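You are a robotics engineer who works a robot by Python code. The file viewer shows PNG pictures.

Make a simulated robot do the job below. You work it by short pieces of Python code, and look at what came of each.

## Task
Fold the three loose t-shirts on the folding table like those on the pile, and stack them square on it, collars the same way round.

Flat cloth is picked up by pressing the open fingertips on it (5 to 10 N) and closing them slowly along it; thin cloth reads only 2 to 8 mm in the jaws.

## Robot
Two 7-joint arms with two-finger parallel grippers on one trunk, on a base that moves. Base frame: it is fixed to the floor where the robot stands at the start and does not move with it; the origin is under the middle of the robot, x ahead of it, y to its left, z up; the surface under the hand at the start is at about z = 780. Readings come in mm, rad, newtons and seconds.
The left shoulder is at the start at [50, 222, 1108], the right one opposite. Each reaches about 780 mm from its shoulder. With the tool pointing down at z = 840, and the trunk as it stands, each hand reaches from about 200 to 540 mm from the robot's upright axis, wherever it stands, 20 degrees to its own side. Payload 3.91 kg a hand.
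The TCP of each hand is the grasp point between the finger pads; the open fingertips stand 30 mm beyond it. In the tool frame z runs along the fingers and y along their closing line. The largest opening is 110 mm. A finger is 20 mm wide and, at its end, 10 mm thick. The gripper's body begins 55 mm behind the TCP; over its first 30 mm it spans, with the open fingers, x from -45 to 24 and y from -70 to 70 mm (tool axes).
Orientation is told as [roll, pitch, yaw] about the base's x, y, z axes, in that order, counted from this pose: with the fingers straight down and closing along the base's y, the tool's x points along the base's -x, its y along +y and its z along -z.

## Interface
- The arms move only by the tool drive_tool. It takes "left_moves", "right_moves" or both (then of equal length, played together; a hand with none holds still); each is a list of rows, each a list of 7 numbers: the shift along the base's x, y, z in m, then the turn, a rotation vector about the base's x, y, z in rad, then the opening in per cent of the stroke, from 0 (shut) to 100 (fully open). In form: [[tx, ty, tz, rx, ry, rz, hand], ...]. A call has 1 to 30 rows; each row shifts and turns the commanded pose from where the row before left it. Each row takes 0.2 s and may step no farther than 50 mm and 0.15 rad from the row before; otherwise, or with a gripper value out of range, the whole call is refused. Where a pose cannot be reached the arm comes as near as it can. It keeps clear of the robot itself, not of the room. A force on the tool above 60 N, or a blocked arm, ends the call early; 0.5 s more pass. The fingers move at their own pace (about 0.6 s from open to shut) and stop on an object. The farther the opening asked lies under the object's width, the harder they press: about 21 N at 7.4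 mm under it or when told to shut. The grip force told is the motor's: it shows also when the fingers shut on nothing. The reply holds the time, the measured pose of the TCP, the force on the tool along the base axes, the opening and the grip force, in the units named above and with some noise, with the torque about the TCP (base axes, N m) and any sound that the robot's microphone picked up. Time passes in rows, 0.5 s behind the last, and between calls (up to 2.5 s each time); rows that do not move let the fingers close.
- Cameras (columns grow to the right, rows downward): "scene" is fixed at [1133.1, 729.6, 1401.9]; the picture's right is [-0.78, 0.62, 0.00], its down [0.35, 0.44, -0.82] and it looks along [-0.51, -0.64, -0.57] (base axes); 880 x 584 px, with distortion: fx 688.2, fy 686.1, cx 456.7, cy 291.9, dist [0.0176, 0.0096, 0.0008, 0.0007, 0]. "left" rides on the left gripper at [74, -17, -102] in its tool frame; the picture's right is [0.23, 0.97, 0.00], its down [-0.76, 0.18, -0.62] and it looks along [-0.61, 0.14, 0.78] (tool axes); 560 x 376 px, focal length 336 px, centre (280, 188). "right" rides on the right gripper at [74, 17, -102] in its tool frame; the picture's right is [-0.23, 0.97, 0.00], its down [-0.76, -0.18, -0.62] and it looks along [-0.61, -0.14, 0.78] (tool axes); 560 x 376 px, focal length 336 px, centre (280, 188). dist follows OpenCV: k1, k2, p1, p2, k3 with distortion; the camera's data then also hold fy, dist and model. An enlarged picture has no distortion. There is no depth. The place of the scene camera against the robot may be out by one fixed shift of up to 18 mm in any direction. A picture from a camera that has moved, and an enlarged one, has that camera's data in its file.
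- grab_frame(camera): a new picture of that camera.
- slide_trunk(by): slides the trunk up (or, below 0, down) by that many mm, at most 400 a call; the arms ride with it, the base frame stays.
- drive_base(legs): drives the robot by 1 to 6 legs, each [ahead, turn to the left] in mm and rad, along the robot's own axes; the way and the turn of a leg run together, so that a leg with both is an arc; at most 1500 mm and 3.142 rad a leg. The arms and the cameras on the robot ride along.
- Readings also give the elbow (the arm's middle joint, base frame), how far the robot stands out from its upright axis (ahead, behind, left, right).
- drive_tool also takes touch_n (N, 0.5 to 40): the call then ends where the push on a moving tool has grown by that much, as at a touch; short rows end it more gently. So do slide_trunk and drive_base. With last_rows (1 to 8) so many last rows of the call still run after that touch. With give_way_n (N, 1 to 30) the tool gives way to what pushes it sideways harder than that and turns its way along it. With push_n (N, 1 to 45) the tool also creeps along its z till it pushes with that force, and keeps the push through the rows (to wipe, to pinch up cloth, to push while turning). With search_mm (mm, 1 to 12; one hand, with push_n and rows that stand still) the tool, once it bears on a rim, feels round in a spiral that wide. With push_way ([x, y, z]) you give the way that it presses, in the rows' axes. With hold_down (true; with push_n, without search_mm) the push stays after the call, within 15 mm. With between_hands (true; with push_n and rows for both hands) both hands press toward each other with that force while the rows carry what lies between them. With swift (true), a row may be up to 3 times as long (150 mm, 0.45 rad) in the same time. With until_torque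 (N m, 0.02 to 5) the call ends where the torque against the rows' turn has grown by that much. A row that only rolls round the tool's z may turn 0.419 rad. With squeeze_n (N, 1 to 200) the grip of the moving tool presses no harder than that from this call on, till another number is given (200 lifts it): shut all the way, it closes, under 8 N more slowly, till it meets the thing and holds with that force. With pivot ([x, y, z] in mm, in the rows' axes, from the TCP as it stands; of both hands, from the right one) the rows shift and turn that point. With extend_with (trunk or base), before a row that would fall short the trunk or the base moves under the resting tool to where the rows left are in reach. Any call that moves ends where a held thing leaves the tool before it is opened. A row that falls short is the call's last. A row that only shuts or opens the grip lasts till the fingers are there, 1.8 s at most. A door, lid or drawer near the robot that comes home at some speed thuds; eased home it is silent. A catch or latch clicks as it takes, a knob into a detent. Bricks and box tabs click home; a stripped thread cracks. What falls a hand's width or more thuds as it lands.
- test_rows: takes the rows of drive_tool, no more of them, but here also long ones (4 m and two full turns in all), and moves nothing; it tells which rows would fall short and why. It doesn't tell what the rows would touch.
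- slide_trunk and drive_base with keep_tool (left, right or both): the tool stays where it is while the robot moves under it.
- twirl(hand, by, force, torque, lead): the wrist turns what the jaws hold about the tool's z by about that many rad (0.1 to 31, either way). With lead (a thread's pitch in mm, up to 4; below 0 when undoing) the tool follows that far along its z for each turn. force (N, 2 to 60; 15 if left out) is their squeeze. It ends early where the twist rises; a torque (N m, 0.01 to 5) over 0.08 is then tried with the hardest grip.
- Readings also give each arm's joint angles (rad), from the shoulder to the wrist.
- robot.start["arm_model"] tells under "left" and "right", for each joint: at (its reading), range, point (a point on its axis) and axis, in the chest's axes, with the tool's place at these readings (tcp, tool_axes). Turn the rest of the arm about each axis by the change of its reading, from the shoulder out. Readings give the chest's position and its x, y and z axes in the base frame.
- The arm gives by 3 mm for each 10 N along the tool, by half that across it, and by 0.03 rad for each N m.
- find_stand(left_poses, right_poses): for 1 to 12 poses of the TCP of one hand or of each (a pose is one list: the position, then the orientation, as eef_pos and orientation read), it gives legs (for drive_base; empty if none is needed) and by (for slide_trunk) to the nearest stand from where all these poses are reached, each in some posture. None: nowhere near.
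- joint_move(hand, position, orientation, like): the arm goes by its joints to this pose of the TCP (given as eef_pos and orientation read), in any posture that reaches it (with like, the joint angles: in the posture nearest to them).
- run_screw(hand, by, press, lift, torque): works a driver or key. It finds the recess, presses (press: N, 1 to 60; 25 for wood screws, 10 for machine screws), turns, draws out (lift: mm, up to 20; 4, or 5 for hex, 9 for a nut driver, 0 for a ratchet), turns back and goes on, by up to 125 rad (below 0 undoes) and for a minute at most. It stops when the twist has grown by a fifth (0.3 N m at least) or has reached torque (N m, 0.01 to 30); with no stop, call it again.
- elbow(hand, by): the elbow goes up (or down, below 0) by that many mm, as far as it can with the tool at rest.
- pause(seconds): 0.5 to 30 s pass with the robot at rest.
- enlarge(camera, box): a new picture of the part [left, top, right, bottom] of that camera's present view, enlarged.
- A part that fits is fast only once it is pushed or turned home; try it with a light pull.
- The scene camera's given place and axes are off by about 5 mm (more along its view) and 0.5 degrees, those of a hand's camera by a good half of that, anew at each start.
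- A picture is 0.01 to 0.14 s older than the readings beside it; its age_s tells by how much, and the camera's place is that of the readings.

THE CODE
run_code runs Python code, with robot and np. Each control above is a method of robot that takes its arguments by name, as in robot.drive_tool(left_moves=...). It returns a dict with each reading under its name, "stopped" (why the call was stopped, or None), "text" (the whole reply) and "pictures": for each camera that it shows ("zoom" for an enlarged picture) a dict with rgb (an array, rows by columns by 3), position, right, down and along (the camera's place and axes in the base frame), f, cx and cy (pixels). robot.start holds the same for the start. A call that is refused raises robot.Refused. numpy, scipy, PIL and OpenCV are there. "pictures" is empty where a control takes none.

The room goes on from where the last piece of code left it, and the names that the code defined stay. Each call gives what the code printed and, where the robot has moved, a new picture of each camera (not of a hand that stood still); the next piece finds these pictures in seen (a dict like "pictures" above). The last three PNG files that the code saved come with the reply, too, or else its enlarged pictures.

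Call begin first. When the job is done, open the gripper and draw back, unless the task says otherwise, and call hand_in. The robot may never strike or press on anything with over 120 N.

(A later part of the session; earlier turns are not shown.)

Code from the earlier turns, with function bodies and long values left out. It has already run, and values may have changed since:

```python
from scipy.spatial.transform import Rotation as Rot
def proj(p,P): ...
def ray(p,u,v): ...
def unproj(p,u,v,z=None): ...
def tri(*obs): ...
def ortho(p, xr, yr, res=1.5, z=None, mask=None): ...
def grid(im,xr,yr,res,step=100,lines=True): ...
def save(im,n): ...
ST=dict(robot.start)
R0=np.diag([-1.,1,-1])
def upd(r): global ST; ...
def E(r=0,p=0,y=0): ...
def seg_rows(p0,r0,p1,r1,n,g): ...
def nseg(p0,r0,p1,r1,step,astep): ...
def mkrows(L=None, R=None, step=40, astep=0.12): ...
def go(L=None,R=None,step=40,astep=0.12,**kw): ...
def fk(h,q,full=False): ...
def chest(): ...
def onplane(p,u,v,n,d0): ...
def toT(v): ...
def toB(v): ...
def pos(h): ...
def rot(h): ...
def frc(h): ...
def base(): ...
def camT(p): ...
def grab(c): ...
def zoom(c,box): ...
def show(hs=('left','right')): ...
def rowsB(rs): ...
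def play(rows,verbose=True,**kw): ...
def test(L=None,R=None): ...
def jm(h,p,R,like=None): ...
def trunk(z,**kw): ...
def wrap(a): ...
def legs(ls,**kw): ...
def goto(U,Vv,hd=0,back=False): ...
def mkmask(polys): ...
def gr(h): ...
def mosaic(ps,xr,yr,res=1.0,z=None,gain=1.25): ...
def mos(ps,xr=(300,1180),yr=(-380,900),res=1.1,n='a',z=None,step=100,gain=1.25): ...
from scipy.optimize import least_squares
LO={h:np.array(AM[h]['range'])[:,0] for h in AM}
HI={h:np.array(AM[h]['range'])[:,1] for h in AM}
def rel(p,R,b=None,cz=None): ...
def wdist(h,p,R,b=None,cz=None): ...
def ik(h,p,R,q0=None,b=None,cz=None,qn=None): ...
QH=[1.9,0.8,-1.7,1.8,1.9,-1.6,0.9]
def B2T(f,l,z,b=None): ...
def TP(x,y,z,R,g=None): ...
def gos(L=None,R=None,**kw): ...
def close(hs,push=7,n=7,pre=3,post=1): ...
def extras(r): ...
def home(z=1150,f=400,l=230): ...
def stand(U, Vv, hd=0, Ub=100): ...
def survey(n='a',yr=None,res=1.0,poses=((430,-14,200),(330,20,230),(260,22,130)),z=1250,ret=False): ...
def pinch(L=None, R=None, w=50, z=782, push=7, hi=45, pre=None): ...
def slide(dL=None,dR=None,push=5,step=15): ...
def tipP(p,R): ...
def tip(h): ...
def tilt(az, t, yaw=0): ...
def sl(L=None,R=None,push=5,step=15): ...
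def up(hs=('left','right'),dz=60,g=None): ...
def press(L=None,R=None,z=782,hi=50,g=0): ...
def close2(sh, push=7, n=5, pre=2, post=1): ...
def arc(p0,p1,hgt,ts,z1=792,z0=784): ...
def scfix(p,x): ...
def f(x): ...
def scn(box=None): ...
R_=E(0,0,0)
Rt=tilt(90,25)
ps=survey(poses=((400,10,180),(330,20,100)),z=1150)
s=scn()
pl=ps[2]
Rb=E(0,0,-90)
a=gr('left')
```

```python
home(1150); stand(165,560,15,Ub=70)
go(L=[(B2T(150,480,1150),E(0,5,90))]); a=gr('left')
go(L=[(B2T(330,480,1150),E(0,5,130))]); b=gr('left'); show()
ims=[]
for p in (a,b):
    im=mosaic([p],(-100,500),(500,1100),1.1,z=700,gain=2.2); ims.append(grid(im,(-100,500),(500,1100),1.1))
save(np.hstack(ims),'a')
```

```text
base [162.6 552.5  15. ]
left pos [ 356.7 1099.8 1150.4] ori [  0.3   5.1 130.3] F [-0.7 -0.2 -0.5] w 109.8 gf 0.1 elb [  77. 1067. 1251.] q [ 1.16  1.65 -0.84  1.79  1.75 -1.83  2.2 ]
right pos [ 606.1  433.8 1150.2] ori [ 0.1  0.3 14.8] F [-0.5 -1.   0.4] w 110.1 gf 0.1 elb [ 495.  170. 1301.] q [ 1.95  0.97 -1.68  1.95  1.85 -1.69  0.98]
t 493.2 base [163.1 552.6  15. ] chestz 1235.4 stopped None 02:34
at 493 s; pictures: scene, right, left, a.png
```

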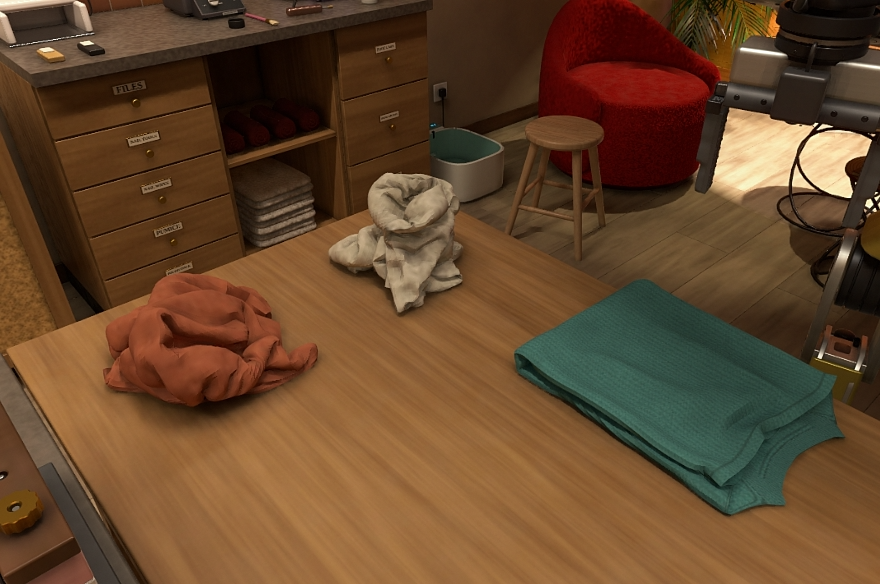

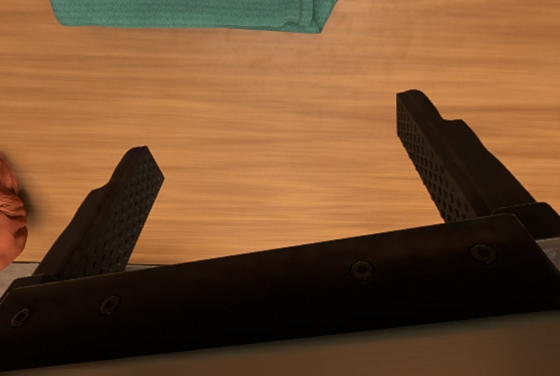

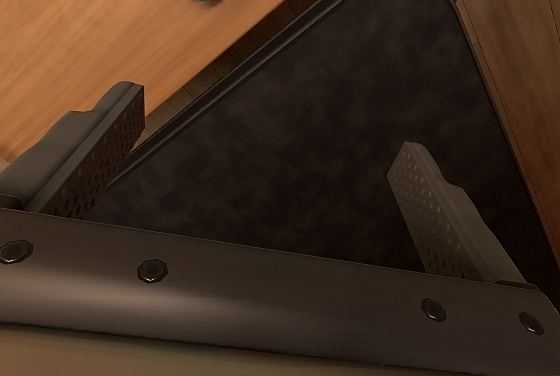

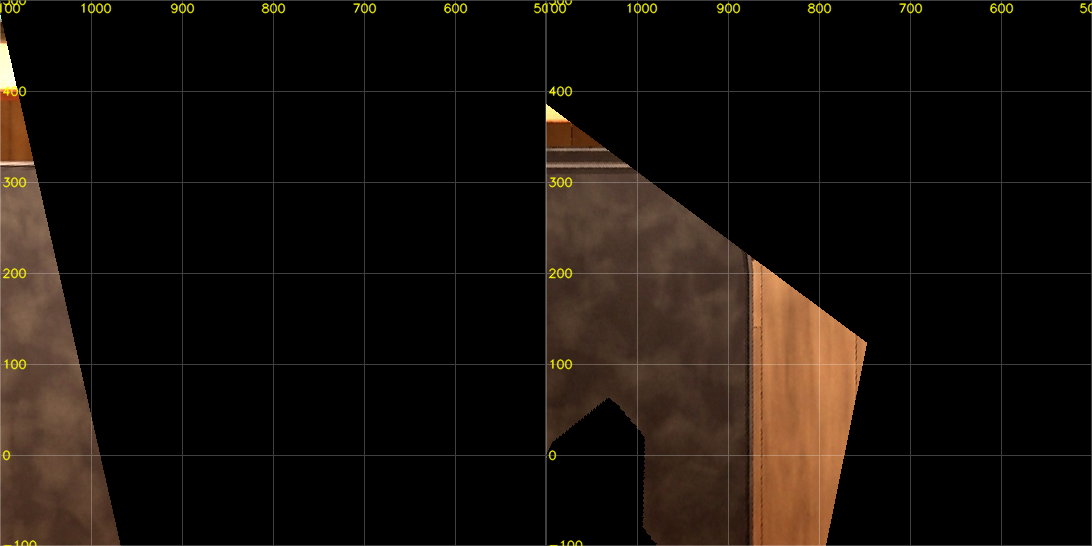

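```python
def ORI(hinge,inpl,yaw=90):
    # grip with the ridge along the packet's fold; inpl: lean along the fold, hinge: lean across it (toward the trailing cloth)
    return E(0,0,yaw)*Rot.from_euler('x',-hinge,degrees=True)*Rot.from_euler('y',-inpl,degrees=True)
print((ORI(40,30).as_matrix()@R0)[:,2])
for B in [(163,553,15),(170,595,12),(150,590,20),(195,600,0)]:
    print(B)
    for nm,U,z,cz,hl,hr in [('start',770,1190,1240,50,50),('mid',600,1000,1150,30,30),('end',455,835,1060,15,15)]:
        o=[]
        for h,Vv,hg,ip in (('left',1133,hl,15),('right',900,hr,35)):
            R=ORI(hg,ip); p=tipP([U,Vv,z],R)
            q,e=ik(h,p,R,[1.6,0.3,-1.7,1.0,1.6,-1.0,1.5 if h=='left' else -0.5],B,cz); o.append(f'{h} d{wdist(h,p,R,B,cz):.0f} e{e:.0f} q{q}')
        print('  ',nm,*o)
```

```text
[ 0.56  0.5  -0.66]
(163, 553, 15)
   start left d549 e0 q[ 1.72  0.73 -1.5   0.86  1.34 -0.89  1.61] right d562 e0 q[ 1.74 -0.24 -1.57  0.72  1.12 -0.8  -0.41]
   mid left d452 e0 q[ 1.64  1.2  -1.53  1.52  1.28 -1.19  1.75] right d487 e0 q[ 1.61 -0.14 -1.57  1.32  1.01 -1.05  0.15]
   end left d385 e0 q[ 1.49  1.52 -1.54  1.85  1.26 -1.29  1.72] right d447 e0 q[ 1.41 -0.22 -1.58  1.55  0.9  -1.16  0.48]
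(170, 595, 12)
   start left d512 e0 q[ 1.71  0.88 -1.48  1.16  1.18 -0.97  1.85] right d538 e0 q[ 1.74 -0.12 -1.57  0.96  1.06 -0.83 -0.32]
   mid left d411 e0 q[ 1.64  1.3  -1.52  1.73  1.22 -1.24  1.9 ] right d457 e0 q[ 1.61 -0.06 -1.56  1.49  0.99 -1.07  0.19]
   end left d341 e0 q[ 1.46  1.63 -1.51  2.04  1.23 -1.33  1.86] right d414 e0 q[ 1.4  -0.16 -1.58  1.71  0.88 -1.19  0.52]
(150, 590, 20)
   start left d559 e0 q[ 1.72  0.51 -1.51  0.75  1.33 -0.88  1.65] right d525 e0 q[ 1.73  0.07 -1.56  1.06  1.   -0.87 -0.28]
   mid left d456 e0 q[ 1.65  0.99 -1.56  1.5   1.25 -1.2   1.85] right d444 e0 q[ 1.6   0.11 -1.56  1.56  0.96 -1.1   0.22]
   end left d382 e0 q[ 1.55  1.31 -1.6   1.86  1.24 -1.34  1.85] right d401 e0 q[ 1.42 -0.   -1.58  1.77  0.88 -1.2   0.57]
(195, 600, 0)
   start left d452 e0 q[ 1.71  1.34 -1.43  1.52  1.13 -1.07  1.94] right d559 e5 q[ 1.76 -0.38 -1.57  0.82  1.16 -0.75 -0.42]
   mid left d358 e0 q[ 1.58  1.75 -1.44  1.97  1.24 -1.26  1.9 ] right d477 e0 q[ 1.63 -0.3  -1.57  1.38  1.04 -1.02  0.12]
   end left d298 e0 q[ 1.38  2.1  -1.51  2.21  1.27 -1.21  1.8 ] right d430 e0 q[ 1.33 -0.37 -1.58  1.63  0.87 -1.2   0.41]
at 493 s; pictures: none, as the robot has not moved
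```

```python
home(1150); legs([[-150,0]]); goto(-5,175,0,back=True); trunk(1060); print(base())
RL=ORI(0,15,0); RR=ORI(0,35,0)
gos(L=[TP(560,250,930,RL,55),TP(619,192,840,RL,55)],R=[TP(420,80,930,RR,55),TP(387,186,840,RR,55)]); show()
a=gr('left'); b=gr('right'); s=scn()
mos([s],xr=(300,750),yr=(50,650),res=0.8,step=50,z=792)
```

```text
[ -4.96 176.77  -0.52]
left pos [612.2 189.9 870.7] ori [  0.  -15.1   0.1] F [-0.4 -0.2 -0.5] w 60.6 gf 0.1 elb [ 345.  383. 1046.] q [ 1.53  0.02 -1.48  0.8   1.29 -1.42  0.8 ]
right pos [370.7 185.5 870.1] ori [ -0.  -35.3  -0.1] F [-0.3  0.6 -0.2] w 60.5 gf 0.0 elb [ 337.  -82. 1105.] q [ 1.75  0.17 -1.83  2.12  1.03 -1.53  2.02]
t 513.9 base [ -5.1 176.8  -0.5] chestz 1057.4 stopped None 02:35
at 514 s; pictures: scene, right, left, a.png
```

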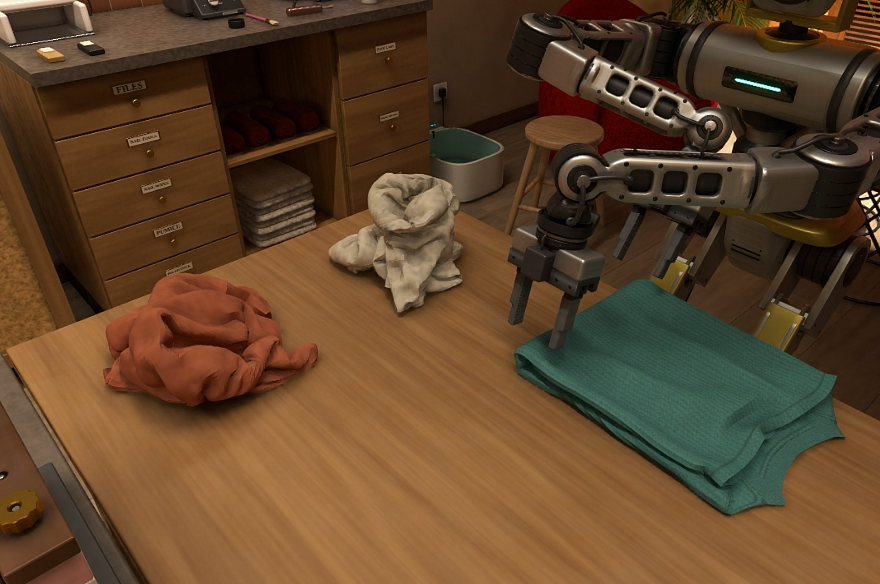

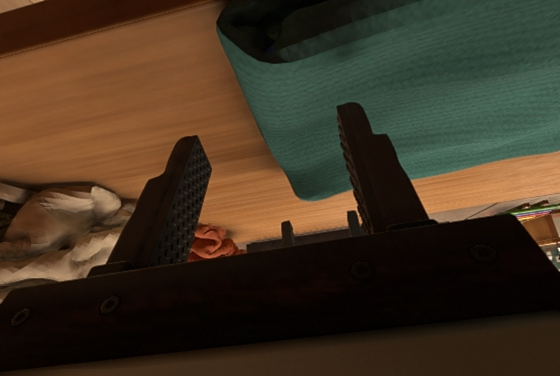

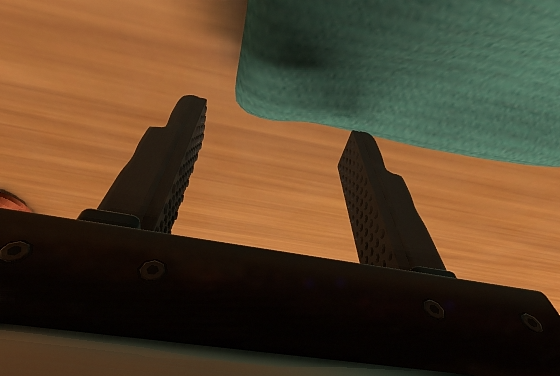

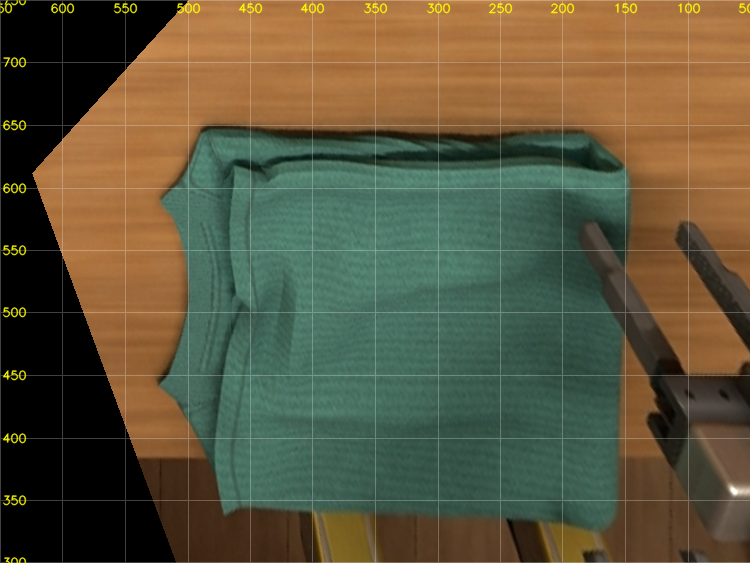

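```python
print(tri((s,515,351),(a,240,108)),tri((s,638,280),(b,219,25)))
gos(L=[TP(616,196,820,RL,55),TP(616,196,796,RL,55)],R=[TP(392,190,820,RR,55),TP(392,190,796,RR,55)],step=12); show()
close2({'left':(0,1),'right':(0,1)},push=8,pre=4)
a=gr('left'); b=gr('right'); s1=scn([450,230,750,430])
gos(L=[TP(616,225,860,RL,0)],R=[TP(392,220,860,RR,0)],step=20); show()
save(np.vstack([s1['rgb'],scn([450,200,750,400])['rgb']]),'a')
```

```text
(array([634.8, 169.1, 815.2]), [1.2, 1.2]) (array([358.6, 171.7, 806.4]), [0.1, 0.1])
left pos [607.2 197.2 829.1] ori [  0.  -15.    0.1] F [0.2 0.2 0.5] w 60.6 gf 0.0 elb [ 341.  390. 1029.] q [ 1.44  0.05 -1.5   0.84  1.24 -1.35  0.82]
right pos [374.3 189.2 827. ] ori [  0.2 -34.8  -0.2] F [-0.8 -0.2  0.2] w 60.5 gf 0.0 elb [ 343.  -70. 1081.] q [ 1.64  0.13 -1.93  2.06  0.9  -1.48  2.05]
t 515.1 base [ -5.  176.8  -0.5] chestz 1065.6 stopped None 02:36
  left tip [614.6 221.  788. ] w 12.1 gf 19.2 F [-1.7 -1.4  7.9]
  right tip [392.3 217.  787.2] w 8.3 gf 16.7 F [ 1.  -2.2  6.7]
left pos [610.2 228.6 887.9] ori [ -0.1 -14.8   0.2] F [ 0.4  1.  -0.8] w 10.9 gf 17.6 elb [ 344.  420. 1050.] q [ 1.52  0.15 -1.43  0.94  1.27 -1.47  0.8 ]
right pos [373.7 220.2 887.6] ori [  0.4 -34.4   0.1] F [ 0.  -1.1 -0.6] w 7.9 gf 16.0 elb [ 341.  -55. 1105.] q [ 1.73  0.08 -1.76  2.01  1.07 -1.56  1.97]
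t 519.7 base [ -5.  176.8  -0.5] chestz 1063.4 stopped None 02:38
at 520 s; pictures: scene, right, left, a.png
```

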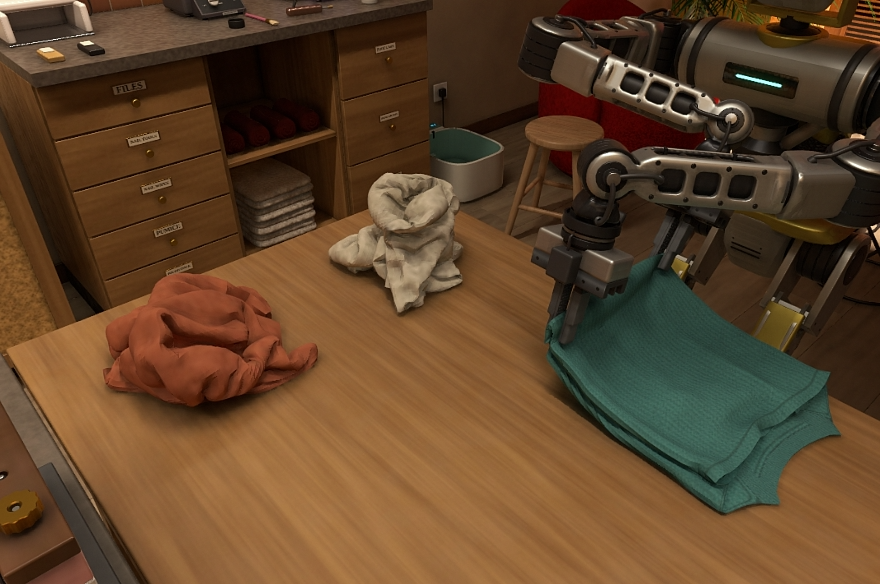

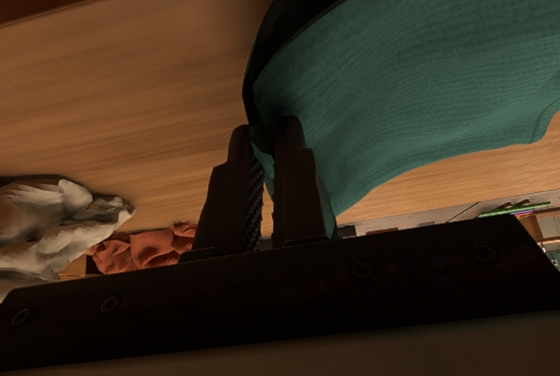

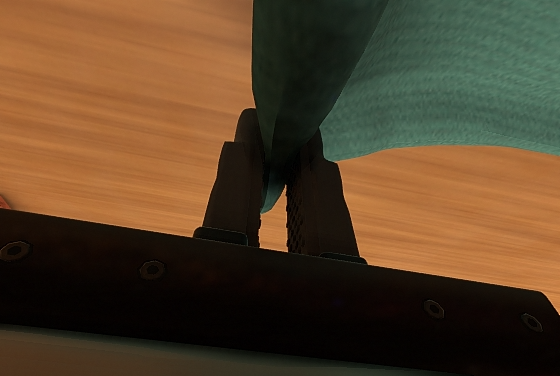

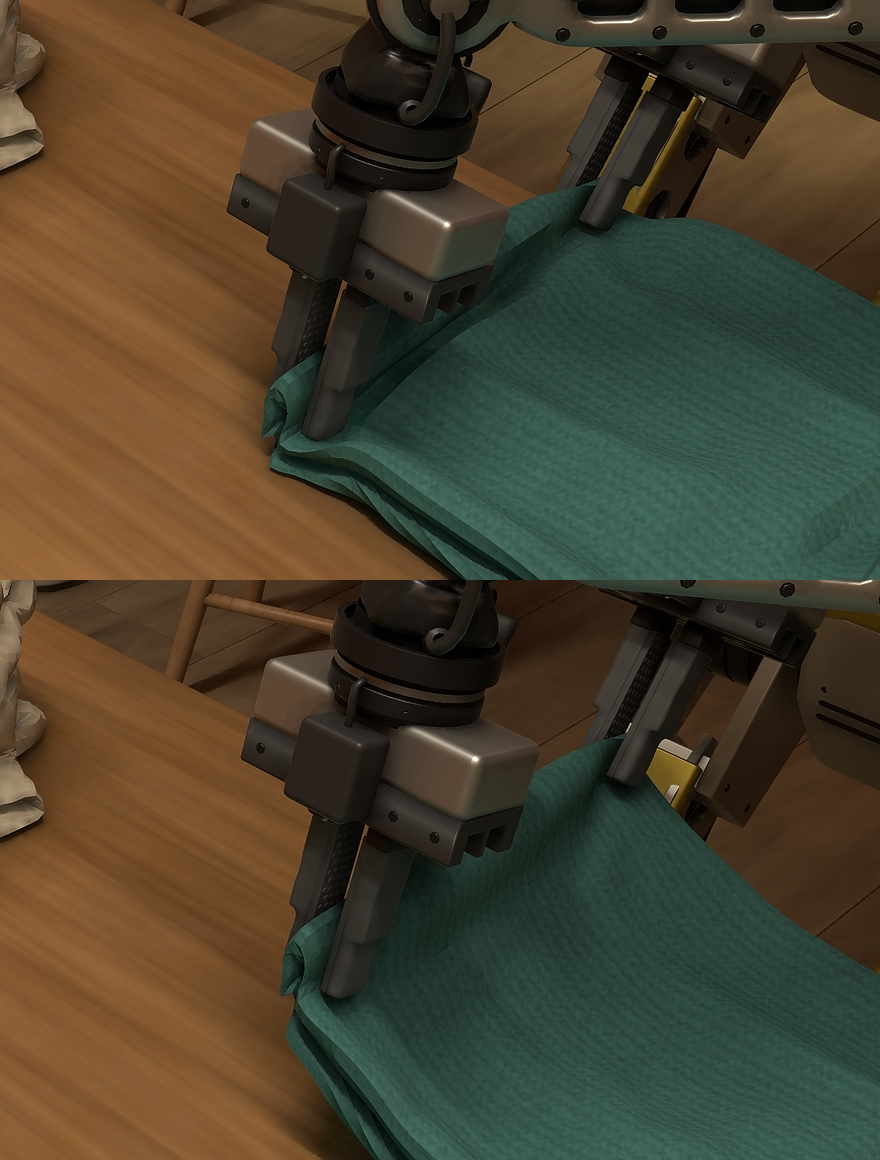

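```python
def pair(c,z,ang,half,hL,iL,hR,iR):
    # left at +half along the direction ang (0: far, 90: left)
    d=np.array([np.cos(np.radians(ang)),np.sin(np.radians(ang))]); c=np.array(c,float)
    return TP(*(c+half*d),z,ORI(hL,iL,ang),0),TP(*(c-half*d),z,ORI(hR,iR,ang),0)
def gop(ws,**kw): return gos(L=[w[0] for w in ws],R=[w[1] for w in ws],**kw)
trunk(1240)
gop([pair((504,222),1200,0,112,0,15,0,35)],step=25); s1=scn()
gop([pair((504-a*0.3,222+a*0.2),1200,a,112,a/4,15,a/4,35) for a in (15,30,45,60,75,90)],step=25,astep=0.1); show()
save(s1['rgb'],'a')
```

```text
left pos [ 465.6  344.6 1231.2] ori [-23.5 -13.8  95.7] F [-0.7  0.4 -1.1] w 10.2 gf 15.0 elb [ 274.  552. 1353.] q [ 2.02  0.62 -1.6   1.79  1.51 -1.81  2.73]
right pos [ 467.6  110.2 1232.3] ori [-27.2 -31.7 105.3] F [ 0.2 -0.  -0.4] w 7.5 gf 14.8 elb [ 277. -232. 1270.] q [ 1.66  0.72 -1.24  1.81  1.7  -1.22 -0.57]
t 528.7 base [ -5.1 176.8  -0.5] chestz 1241.4 stopped None 02:41
at 529 s; pictures: scene, right, left, a.png
```

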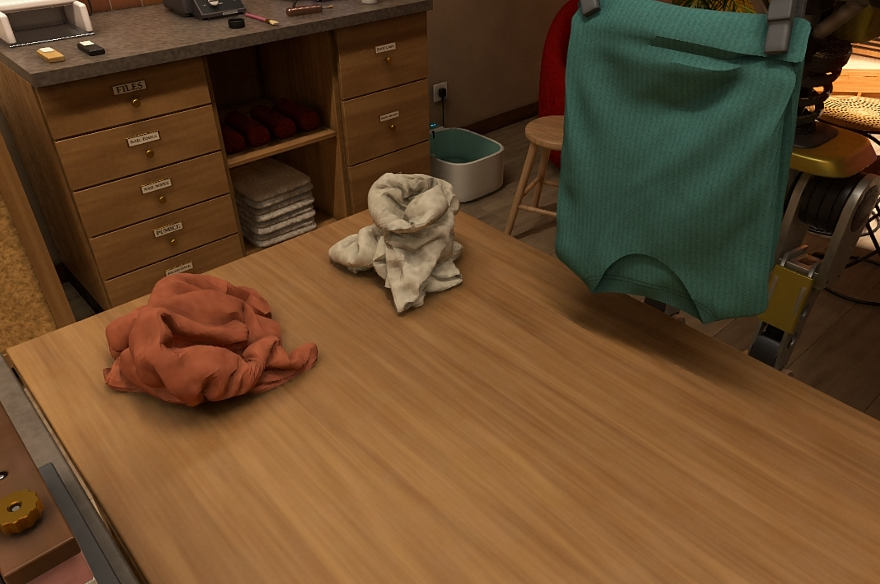

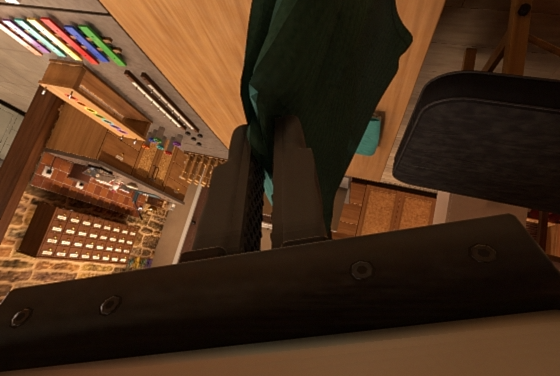

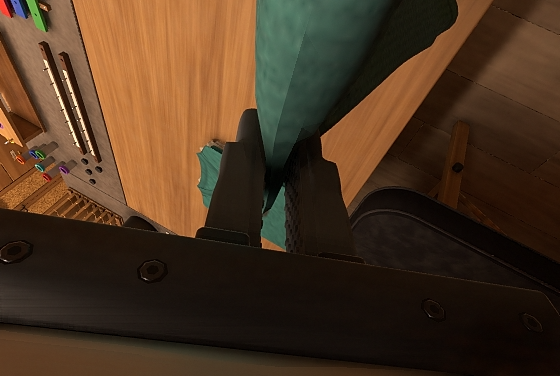

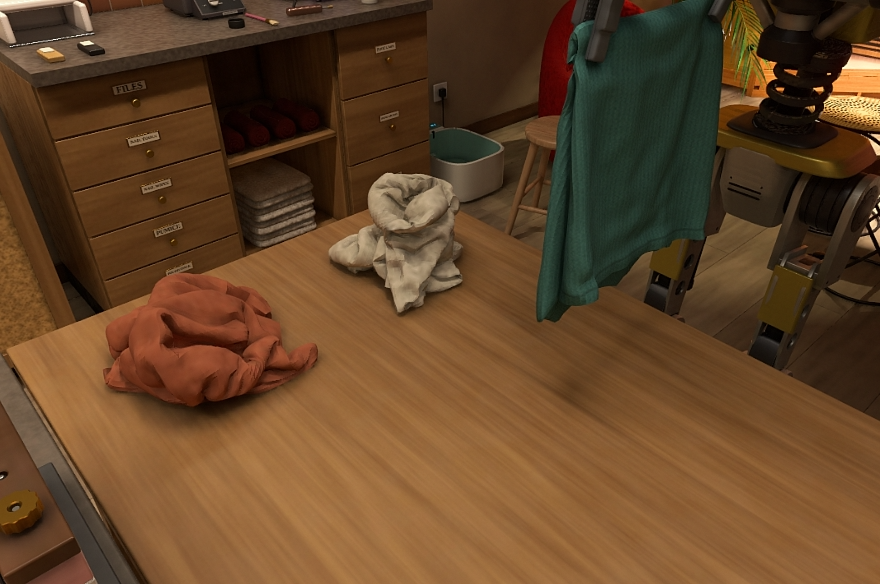

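```python
s2=scn()
for U in (475,495): print(U,[onplane(s2,*q,[1,0,0],U) for q in [(590,293),(702,322),(556,257),(767,314),(570,10),(810,22)]])
print([onplane(s1,*q,[0,1,0],228) for q in [(543,321),(598,288),(703,237)]])
print(tip('left'),tip('right'))
save(scn([520,0,880,340])['rgb'],'a')
```

```text
475 [array([475., 165., 833.]), array([475., 337., 876.]), array([475.,  98., 864.]), array([475., 409., 928.]), array([ 475.,   82., 1209.]), array([ 475.,  364., 1243.])]
495 [array([495., 179., 849.]), array([495., 345., 891.]), array([495., 113., 879.]), array([495., 415., 941.]), array([ 495.,   98., 1215.]), array([ 495.,  372., 1248.])]
[array([657., 228., 911.]), array([552., 228., 909.]), array([293., 228., 882.])]
[ 476.89  352.27 1199.  ] [ 477.08  127.31 1201.23]
at 530 s; pictures: a.png
```

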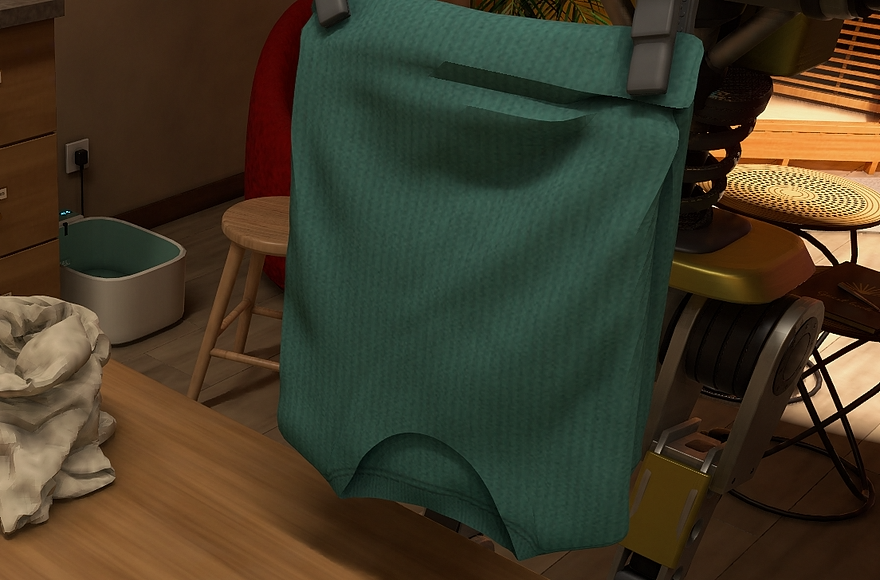

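```python
legs([[150,0]]); print(base())
cV=240
gop([pair((830,cV),1190,90,112,45,15,45,35)],step=20,astep=0.08)
go(L=[(None,None,0)],R=[(None,None,0)])
gop([pair((825,cV),1150,90,112,45,15,45,35),pair((790,cV),1095,90,112,42,15,42,35),pair((700,cV),1000,90,112,38,15,38,35)],step=15); s1=scn()
trunk(1120,keep_tool='both')
gop([pair((570,cV),880,90,112,35,15,35,35),pair((490,cV),822,90,112,35,15,35,35),pair((462,cV),803,90,112,35,15,35,35)],step=15); show(); save(s1['rgb'],'a')
```

```text
[146.53 173.6   -0.69]
NOT MOVED left hand would fall short: row 3 (row 3: joint 4, 6, 7 at its end (1 is at the shoulder); short by 23.0 mm and 0.0 rad; another posture of the arm reaches the last pose; with extend_with the robot looks for a place from which the rows are in reach)
Traceback (most recent call last):
  File "code61", line 7, in <module>
    gop([pair((570,cV),880,90,112,35,15,35,35),pair((490,cV),822,90,112,35,15,35,35),pair((462,cV),803,90,112,35,15,35,35)],step=15); show(); save(s1['rgb'],'a')
    ~~~^^^^^^^^^^^^^^^^^^^^^^^^^^^^^^^^^^^^^^^^^^^^^^^^^^^^^^^^^^^^^^^^^^^^^^^^^^^^^^^^^^^^^^^^^^^^^^^^^^^^^^^^^^^^^^^^^^^^^^^^^^^^^
  File "code59", line 5, in gop
    def gop(ws,**kw): return gos(L=[w[0] for w in ws],R=[w[1] for w in ws],**kw)
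                             ~~~^^^^^^^^^^^^^^^^^^^^^^^^^^^^^^^^^^^^^^^^^^^^^^^^
  File "code26", line 8, in gos
    print('NOT MOVED',r['text']); raise RuntimeError('reach')
                                  ^^^^^^^^^^^^^^^^^^^^^^^^^^^
RuntimeError: reach
at 542 s; pictures: scene, right, left
```

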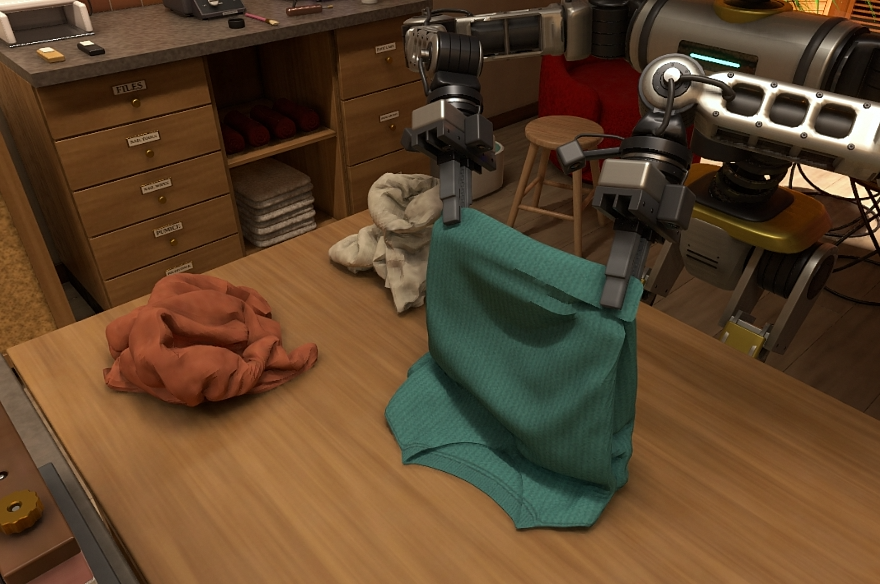

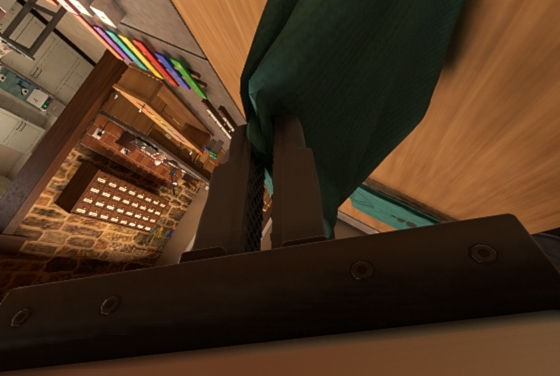

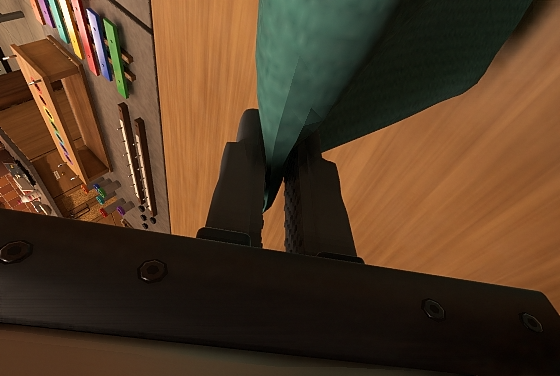

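```python
s=scn(); print([unproj(s,*q,783).round(0) for q in [(402,463),(517,527),(386,415),(590,525)]])
legs([[-60,0]],keep_tool='both'); show()
gop([pair((570,cV),880,90,112,28,15,28,35),pair((485,cV),822,90,112,20,15,20,35),pair((455,cV),803,90,112,20,15,20,35)],step=15); show()
s1=scn([380,230,760,540])
go(L=[(None,None,30)],R=[(None,None,30)])
def wp(h,dp,R=None,g=None):
    t=tip(h)+np.array(dp,float); R=rot(h) if R is None else R
    return TP(*t,R,g)
gos(L=[wp('left',[-25,0,20]),wp('left',[-25,0,90])],R=[wp('right',[-25,0,20]),wp('right',[-25,0,90])],step=15)
gos(L=[TP(480,400,1000,E(0,0,20),100)],R=[TP(480,50,1020,E(0,0,20),100)])
home(1050); trunk(1240); ps=survey(poses=((440,0,170),(350,15,100)),z=1150); mos(ps,xr=(330,900),yr=(0,500),res=0.7,step=50,z=795); save(s1['rgb'],'b')
```

```text
[array([851., 193., 783.]), array([817., 343., 783.]), array([816., 118., 783.]), array([758., 394., 783.])]
left pos [ 681.4  344.1 1029. ] ori [-39.2 -11.9  99.2] F [-0.  -0.1 -0.2] w 9.6 gf 14.3 elb [ 405.  529. 1140.] q [ 1.63  0.54 -1.49  1.55  0.92 -1.57  2.64]
right pos [ 686.4  111.5 1029.7] ori [-43.7 -26.9 113.2] F [0.2 0.1 0. ] w 7.3 gf 15.1 elb [ 391. -198. 1097.] q [ 1.44  0.58 -1.29  1.48  1.43 -0.9  -0.92]
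t 544.7 base [ 84.8 173.8  -0.2] chestz 1123.9 stopped None 02:45
left pos [445.7 344.7 837.3] ori [-20.6 -13.9  95.2] F [ 1.3 -0.5  0.6] w 9.6 gf 14.4 elb [334. 581. 994.] q [ 0.98  0.74 -1.4   2.25  0.7  -1.87  3.01]
right pos [446.3 111.4 833.6] ori [-24.2 -32.4 103.6] F [-0.3  0.6  0. ] w 7.3 gf 14.6 elb [ 303. -269. 1016.] q [ 1.    0.9  -1.49  2.2   0.89 -0.81 -0.3 ]
t 550.4 base [ 84.7 173.8  -0.2] chestz 1123.4 stopped None 02:46
NOT MOVED left hand would fall short: row 2 (row 2: joint 6, 7 at its end (1 is at the shoulder); short by 60.0 mm and 0.0 rad; another posture of the arm reaches the last pose; with extend_with the robot looks for a place from which the rows are in reach)
Traceback (most recent call last):
  File "code62", line 9, in <module>
    gos(L=[wp('left',[-25,0,20]),wp('left',[-25,0,90])],R=[wp('right',[-25,0,20]),wp('right',[-25,0,90])],step=15)
    ~~~^^^^^^^^^^^^^^^^^^^^^^^^^^^^^^^^^^^^^^^^^^^^^^^^^^^^^^^^^^^^^^^^^^^^^^^^^^^^^^^^^^^^^^^^^^^^^^^^^^^^^^^^^^^
  File "code26", line 8, in gos
    print('NOT MOVED',r['text']); raise RuntimeError('reach')
                                  ^^^^^^^^^^^^^^^^^^^^^^^^^^^
RuntimeError: reach
at 551 s; pictures: scene, right, left, 489_zoom.png
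```

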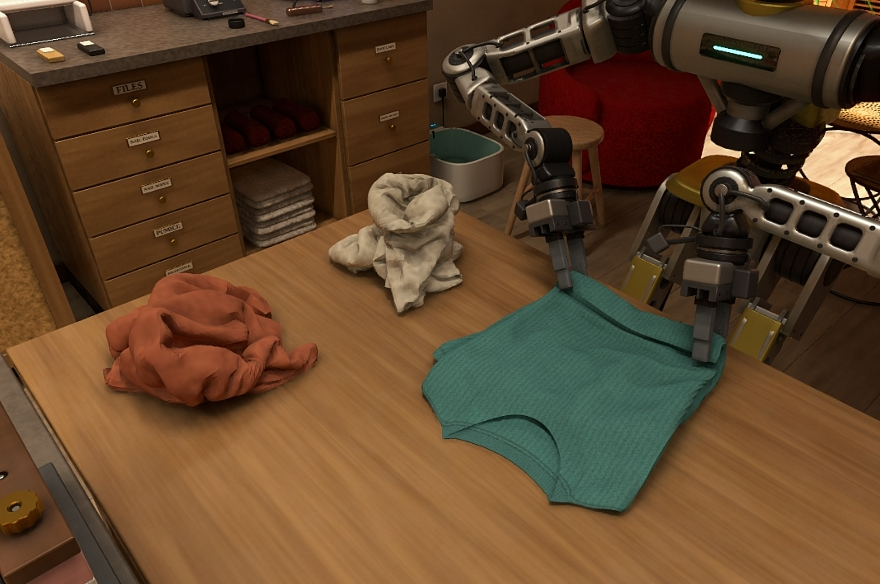

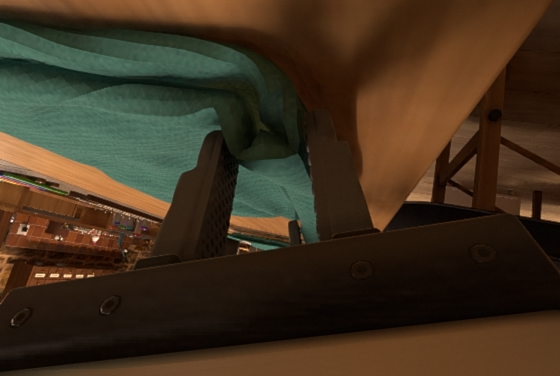

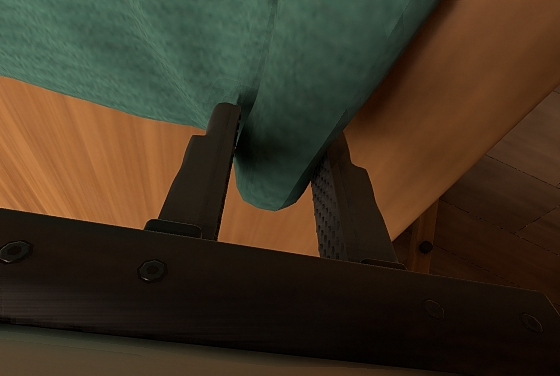

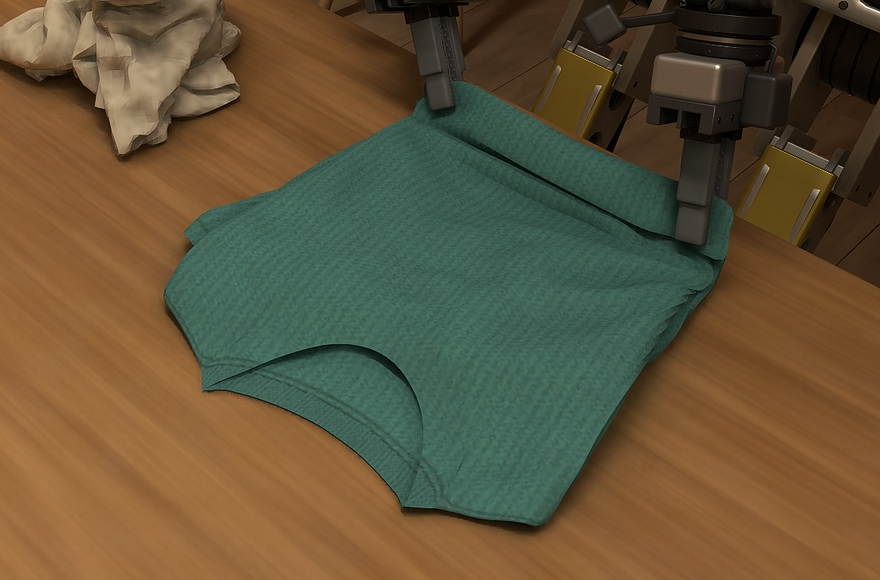

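```python
gos(L=[wp('left',[-10,0,15],ORI(5,10,88)),wp('left',[-10,0,70],ORI(-10,5,75),40)],R=[wp('right',[-15,0,15]),wp('right',[-15,0,70],None,40)],step=15)
gos(L=[TP(480,400,1000,E(0,0,20),100)],R=[TP(480,50,1020,E(0,0,20),100)])
home(1050); trunk(1240); ps=survey(poses=((440,0,170),(350,15,100)),z=1150); mos(ps,xr=(330,900),yr=(0,500),res=0.7,step=50,z=795)
```

```text
at 563 s; pictures: scene, right, left, a.png
```

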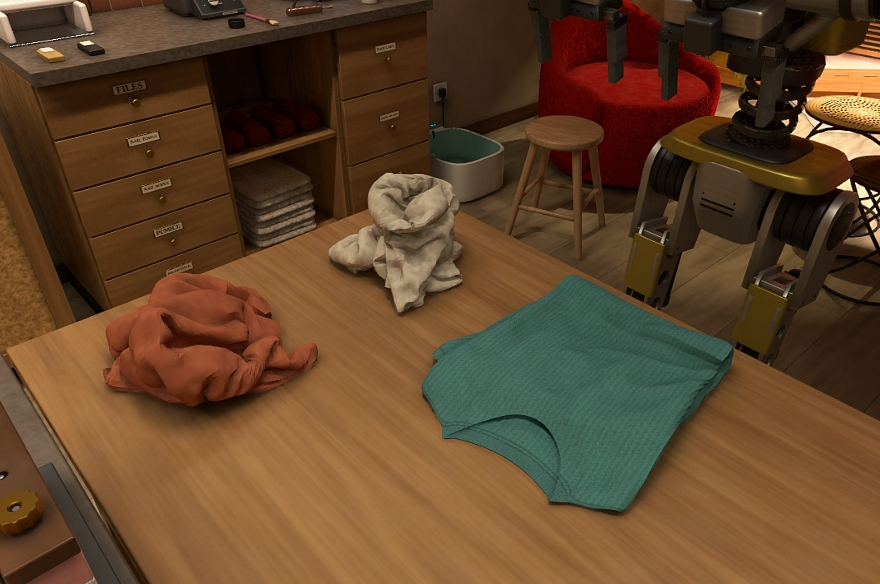

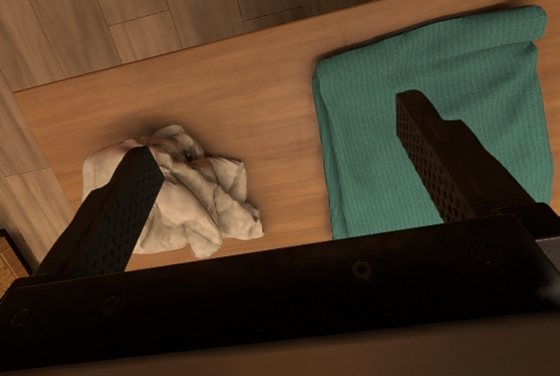

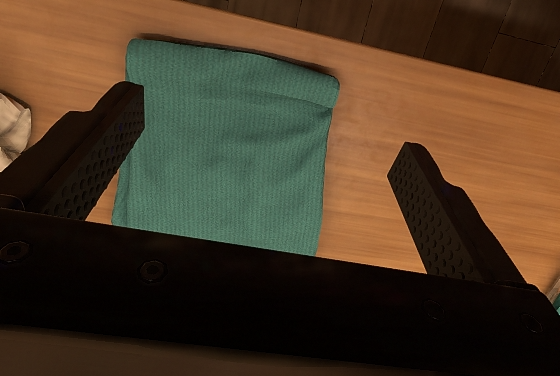

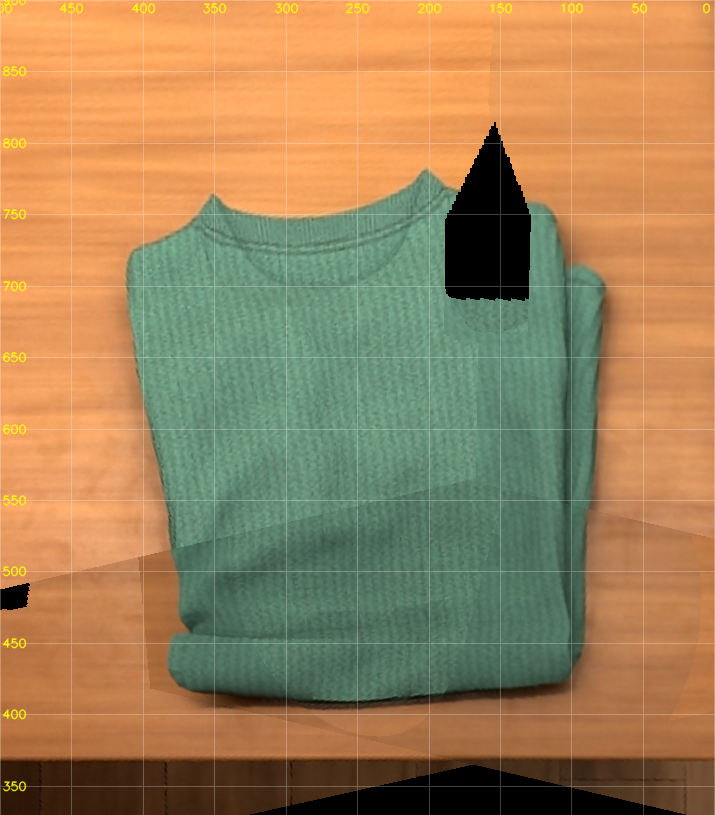

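```python
def solve(h,tp,Rn,q0,b=None,cz=None,wr=(22,22,45),minz=None):
    P,T=rel(tp,Rn,b,cz); lo=LO[h]+np.array([.1,.1,.15,.45,.15,.15,.15]); hi=HI[h]-np.array([.1,.1,.15,.15,.15,.2,.15])
    q0=np.array(q0,float); wr=np.array(wr,float)
    def f(q):
        p_,t_,pts,_=fk(h,q,True); e=Rot.from_matrix(T.T@t_).as_rotvec()
        w=pts[5]; near=max(0,235-w[0]) if abs(w[1])<260 and w[2]<330 else 0
        return np.r_[3*(p_+30*t_[:,2]-P),wr*e,150*np.maximum(0,lo-q),150*np.maximum(0,q-hi),0.6*(q-q0),3*(q[2]+1.7),0.5*near]
    r=least_squares(f,q0,max_nfev=60); q=r.x; p_,t_=fk(h,q)
    b=base() if b is None else b
    R=Rot.from_euler('z',b[2],degrees=True)*Rot.from_matrix(t_@R0.T)
    viol=max(np.maximum(0,LO[h]+.02-q).max(),np.maximum(0,q-HI[h]+.02).max())
    return R,q,float(np.linalg.norm(r.fun[:3])/3+300*viol),np.degrees(Rot.from_matrix(T.T@t_).as_rotvec())
def plan(h,pts,b=None,cz=None,q0=None,g=None,vb=True,**kw):
    q=np.array(ST[h+'_joint angles']) if q0 is None else q0; out=[]
    for p,Rn in pts:
        R,q,e,dv=solve(h,p,Rn,q,b,cz,**kw); out.append(TP(*p,R,g))
        if vb or e>3: print(f'  {h} {np.round(p)} err {e:.0f} dev {dv.round(0)} q {q.round(1)}')
    return out,q
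def pp(c,z,ang,half):
    d=np.array([np.cos(np.radians(ang)),np.sin(np.radians(ang))]); c=np.array(c,float)
    return [*(c+half*d),z],[*(c-half*d),z]
def planpair(ws,b=None,cz=None,q=(None,None),yo=(0,0),**kw):
    L=[(pp(*w)[0],E(0,0,w[2]+yo[0])) for w in ws]; R=[(pp(*w)[1],E(0,0,w[2]+yo[1])) for w in ws]
    a,ql=plan('left',L,b,cz,q[0],g=0,**kw); c,qr=plan('right',R,b,cz,q[1],g=0,**kw); return a,c,(ql,qr)
B=(125,590,-45)
a_,c_,q=planpair([((560,60),1460,20,125),((540,180),1330,10,125),((530,330),1180,0,125),((520,440),1070,0,125)],B,1240,(np.array(QH),np.array(QH)))
a_,c_,q=planpair([((520,440),1070,0,125),((520,600),930,0,125),((520,740),795,0,125)],(125,590,0),1120,q)
```

```text
left [ 677.  103. 1460.] err 0 dev [ 70. -13.   0.] q [ 2.1  0.  -1.7  0.5  1.6 -0.8  1.7]
  left [ 663.  202. 1330.] err 0 dev [ 27. -12.  -0.] q [ 2.1  0.1 -1.7  0.5  1.8 -1.5  1.4]
  left [ 655.  330. 1180.] err 0 dev [-0.  0. -0.] q [ 1.9  0.4 -1.7  1.   1.8 -1.8  1.4]
  left [ 645.  440. 1070.] err 0 dev [-0.  0.  0.] q [ 1.8  0.9 -1.7  1.6  1.7 -1.6  1.5]
  right [ 443.   17. 1460.] err 0 dev [ 37. -21.   0.] q [ 2.3  0.2 -1.7  0.5  1.7 -1.5 -0.8]
  right [ 417.  158. 1330.] err 0 dev [ 1. -2. -0.] q [ 2.3  0.1 -2.1  0.7  2.4 -1.9 -0.4]
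  right [ 405.  330. 1180.] err 0 dev [-0.  0. -0.] q [ 2.2  0.2 -1.7  1.6  2.1 -1.5  0.5]
  right [ 395.  440. 1070.] err 0 dev [-0.  0. -0.] q [ 1.9 -0.  -1.7  1.8  1.9 -1.3  1. ]
  left [ 645.  440. 1070.] err 0 dev [11. -9. -0.] q [ 1.9 -0.3 -1.6  0.6  1.9 -1.5  1. ]
  left [645. 600. 930.] err 0 dev [-0.  0.  0.] q [ 1.7  0.1 -1.7  1.1  1.7 -1.5  1. ]
  left [645. 740. 795.] err 0 dev [-0.  0. -0.] q [ 1.4  0.5 -1.7  1.3  1.5 -1.3  0.8]
  right [ 395.  440. 1070.] err 0 dev [ 0.  0. -0.] q [ 2.3  0.8 -1.7  2.3  2.3 -1.6  1.4]
  right [395. 600. 930.] err 0 dev [-0.  0. -0.] q [ 1.9  0.2 -1.7  2.1  1.8 -1.3  1.9]
  right [395. 740. 795.] err 0 dev [-0.  0.  0.] q [ 1.4 -0.2 -1.8  1.6  1.4 -1.4  1.8]
at 563 s; pictures: none, as the robot has not moved
```

```python
home(1100); legs([[185-base()[0],0]]); trunk(1070)
R9=E(0,0,90)
gos(L=[TP(650,400,930,E(0,0,45),44),TP(718,378,830,R9,44)],R=[TP(650,100,930,E(0,0,45),44),TP(746,160,830,R9,44)])
gos(L=[TP(718,378,792,R9,44)],R=[TP(746,160,792,R9,44)],step=15)
close2({'left':(-1,0),'right':(-1,0)},push=7,pre=3)
gos(L=[TP(675,378,900,R9,0)],R=[TP(695,160,900,R9,0)],step=20); show()
```

```text
left tip [699.  377.8 785.6] w 0.1 gf 0.3 F [ 2.2 -0.2  6.4]
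  right tip [724.2 161.6 782.6] w 4.8 gf 13.5 F [2.5 0.3 6.9]
left pos [674.3 378.3 925.9] ori [ 0.2 -0.1 90. ] F [-0.6 -0.7  0. ] w 0.1 gf 0.3 elb [ 474.  576. 1077.] q [ 1.57  0.74 -1.44  1.59  1.58 -1.71  2.42]
right pos [695.3 158.9 927.4] ori [ 0.3 -0.1 89.8] F [ 0.5  0.6 -0.8] w 4.8 gf 13.5 elb [ 534.  -78. 1089.] q [ 1.61  0.15 -1.48  1.18  1.58 -1.68 -0.54]
t 577.0 base [185.3 175.9  -0.5] chestz 1073.5 stopped None 02:52
at 577 s; pictures: scene, right, left
```

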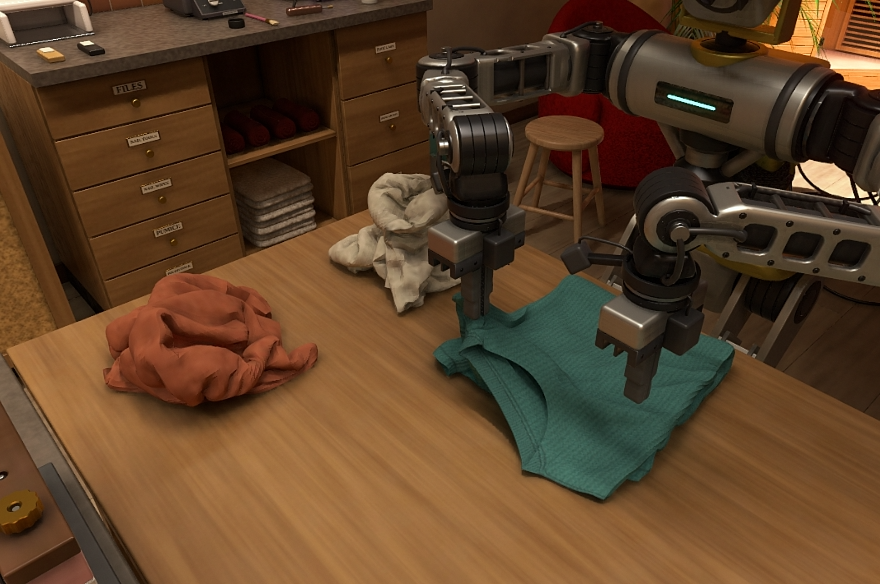

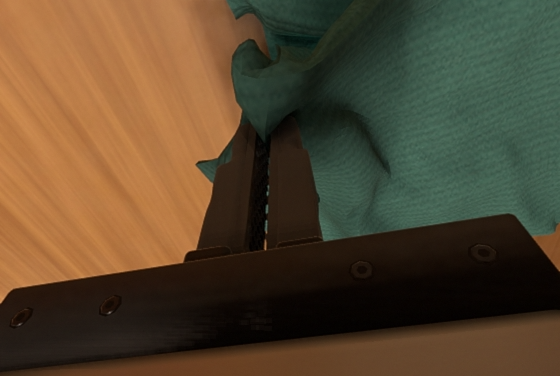

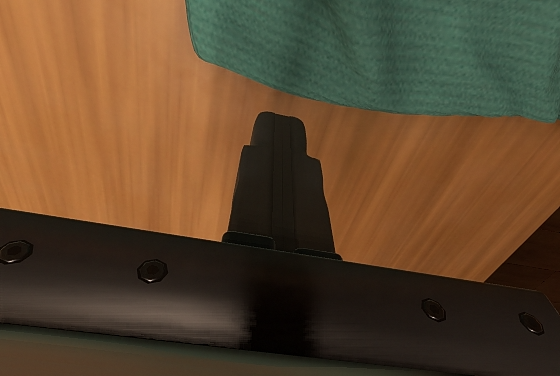

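```python
gos(R=[TP(722,161,803,R9,0)],step=20)
go(L=[(None,None,52)]); s=scn(); a=gr('left')
mos([s],xr=(550,850),yr=(250,500),res=0.5,step=50,z=788)
```

```text
at 580 s; pictures: scene, right, left, a.png
```

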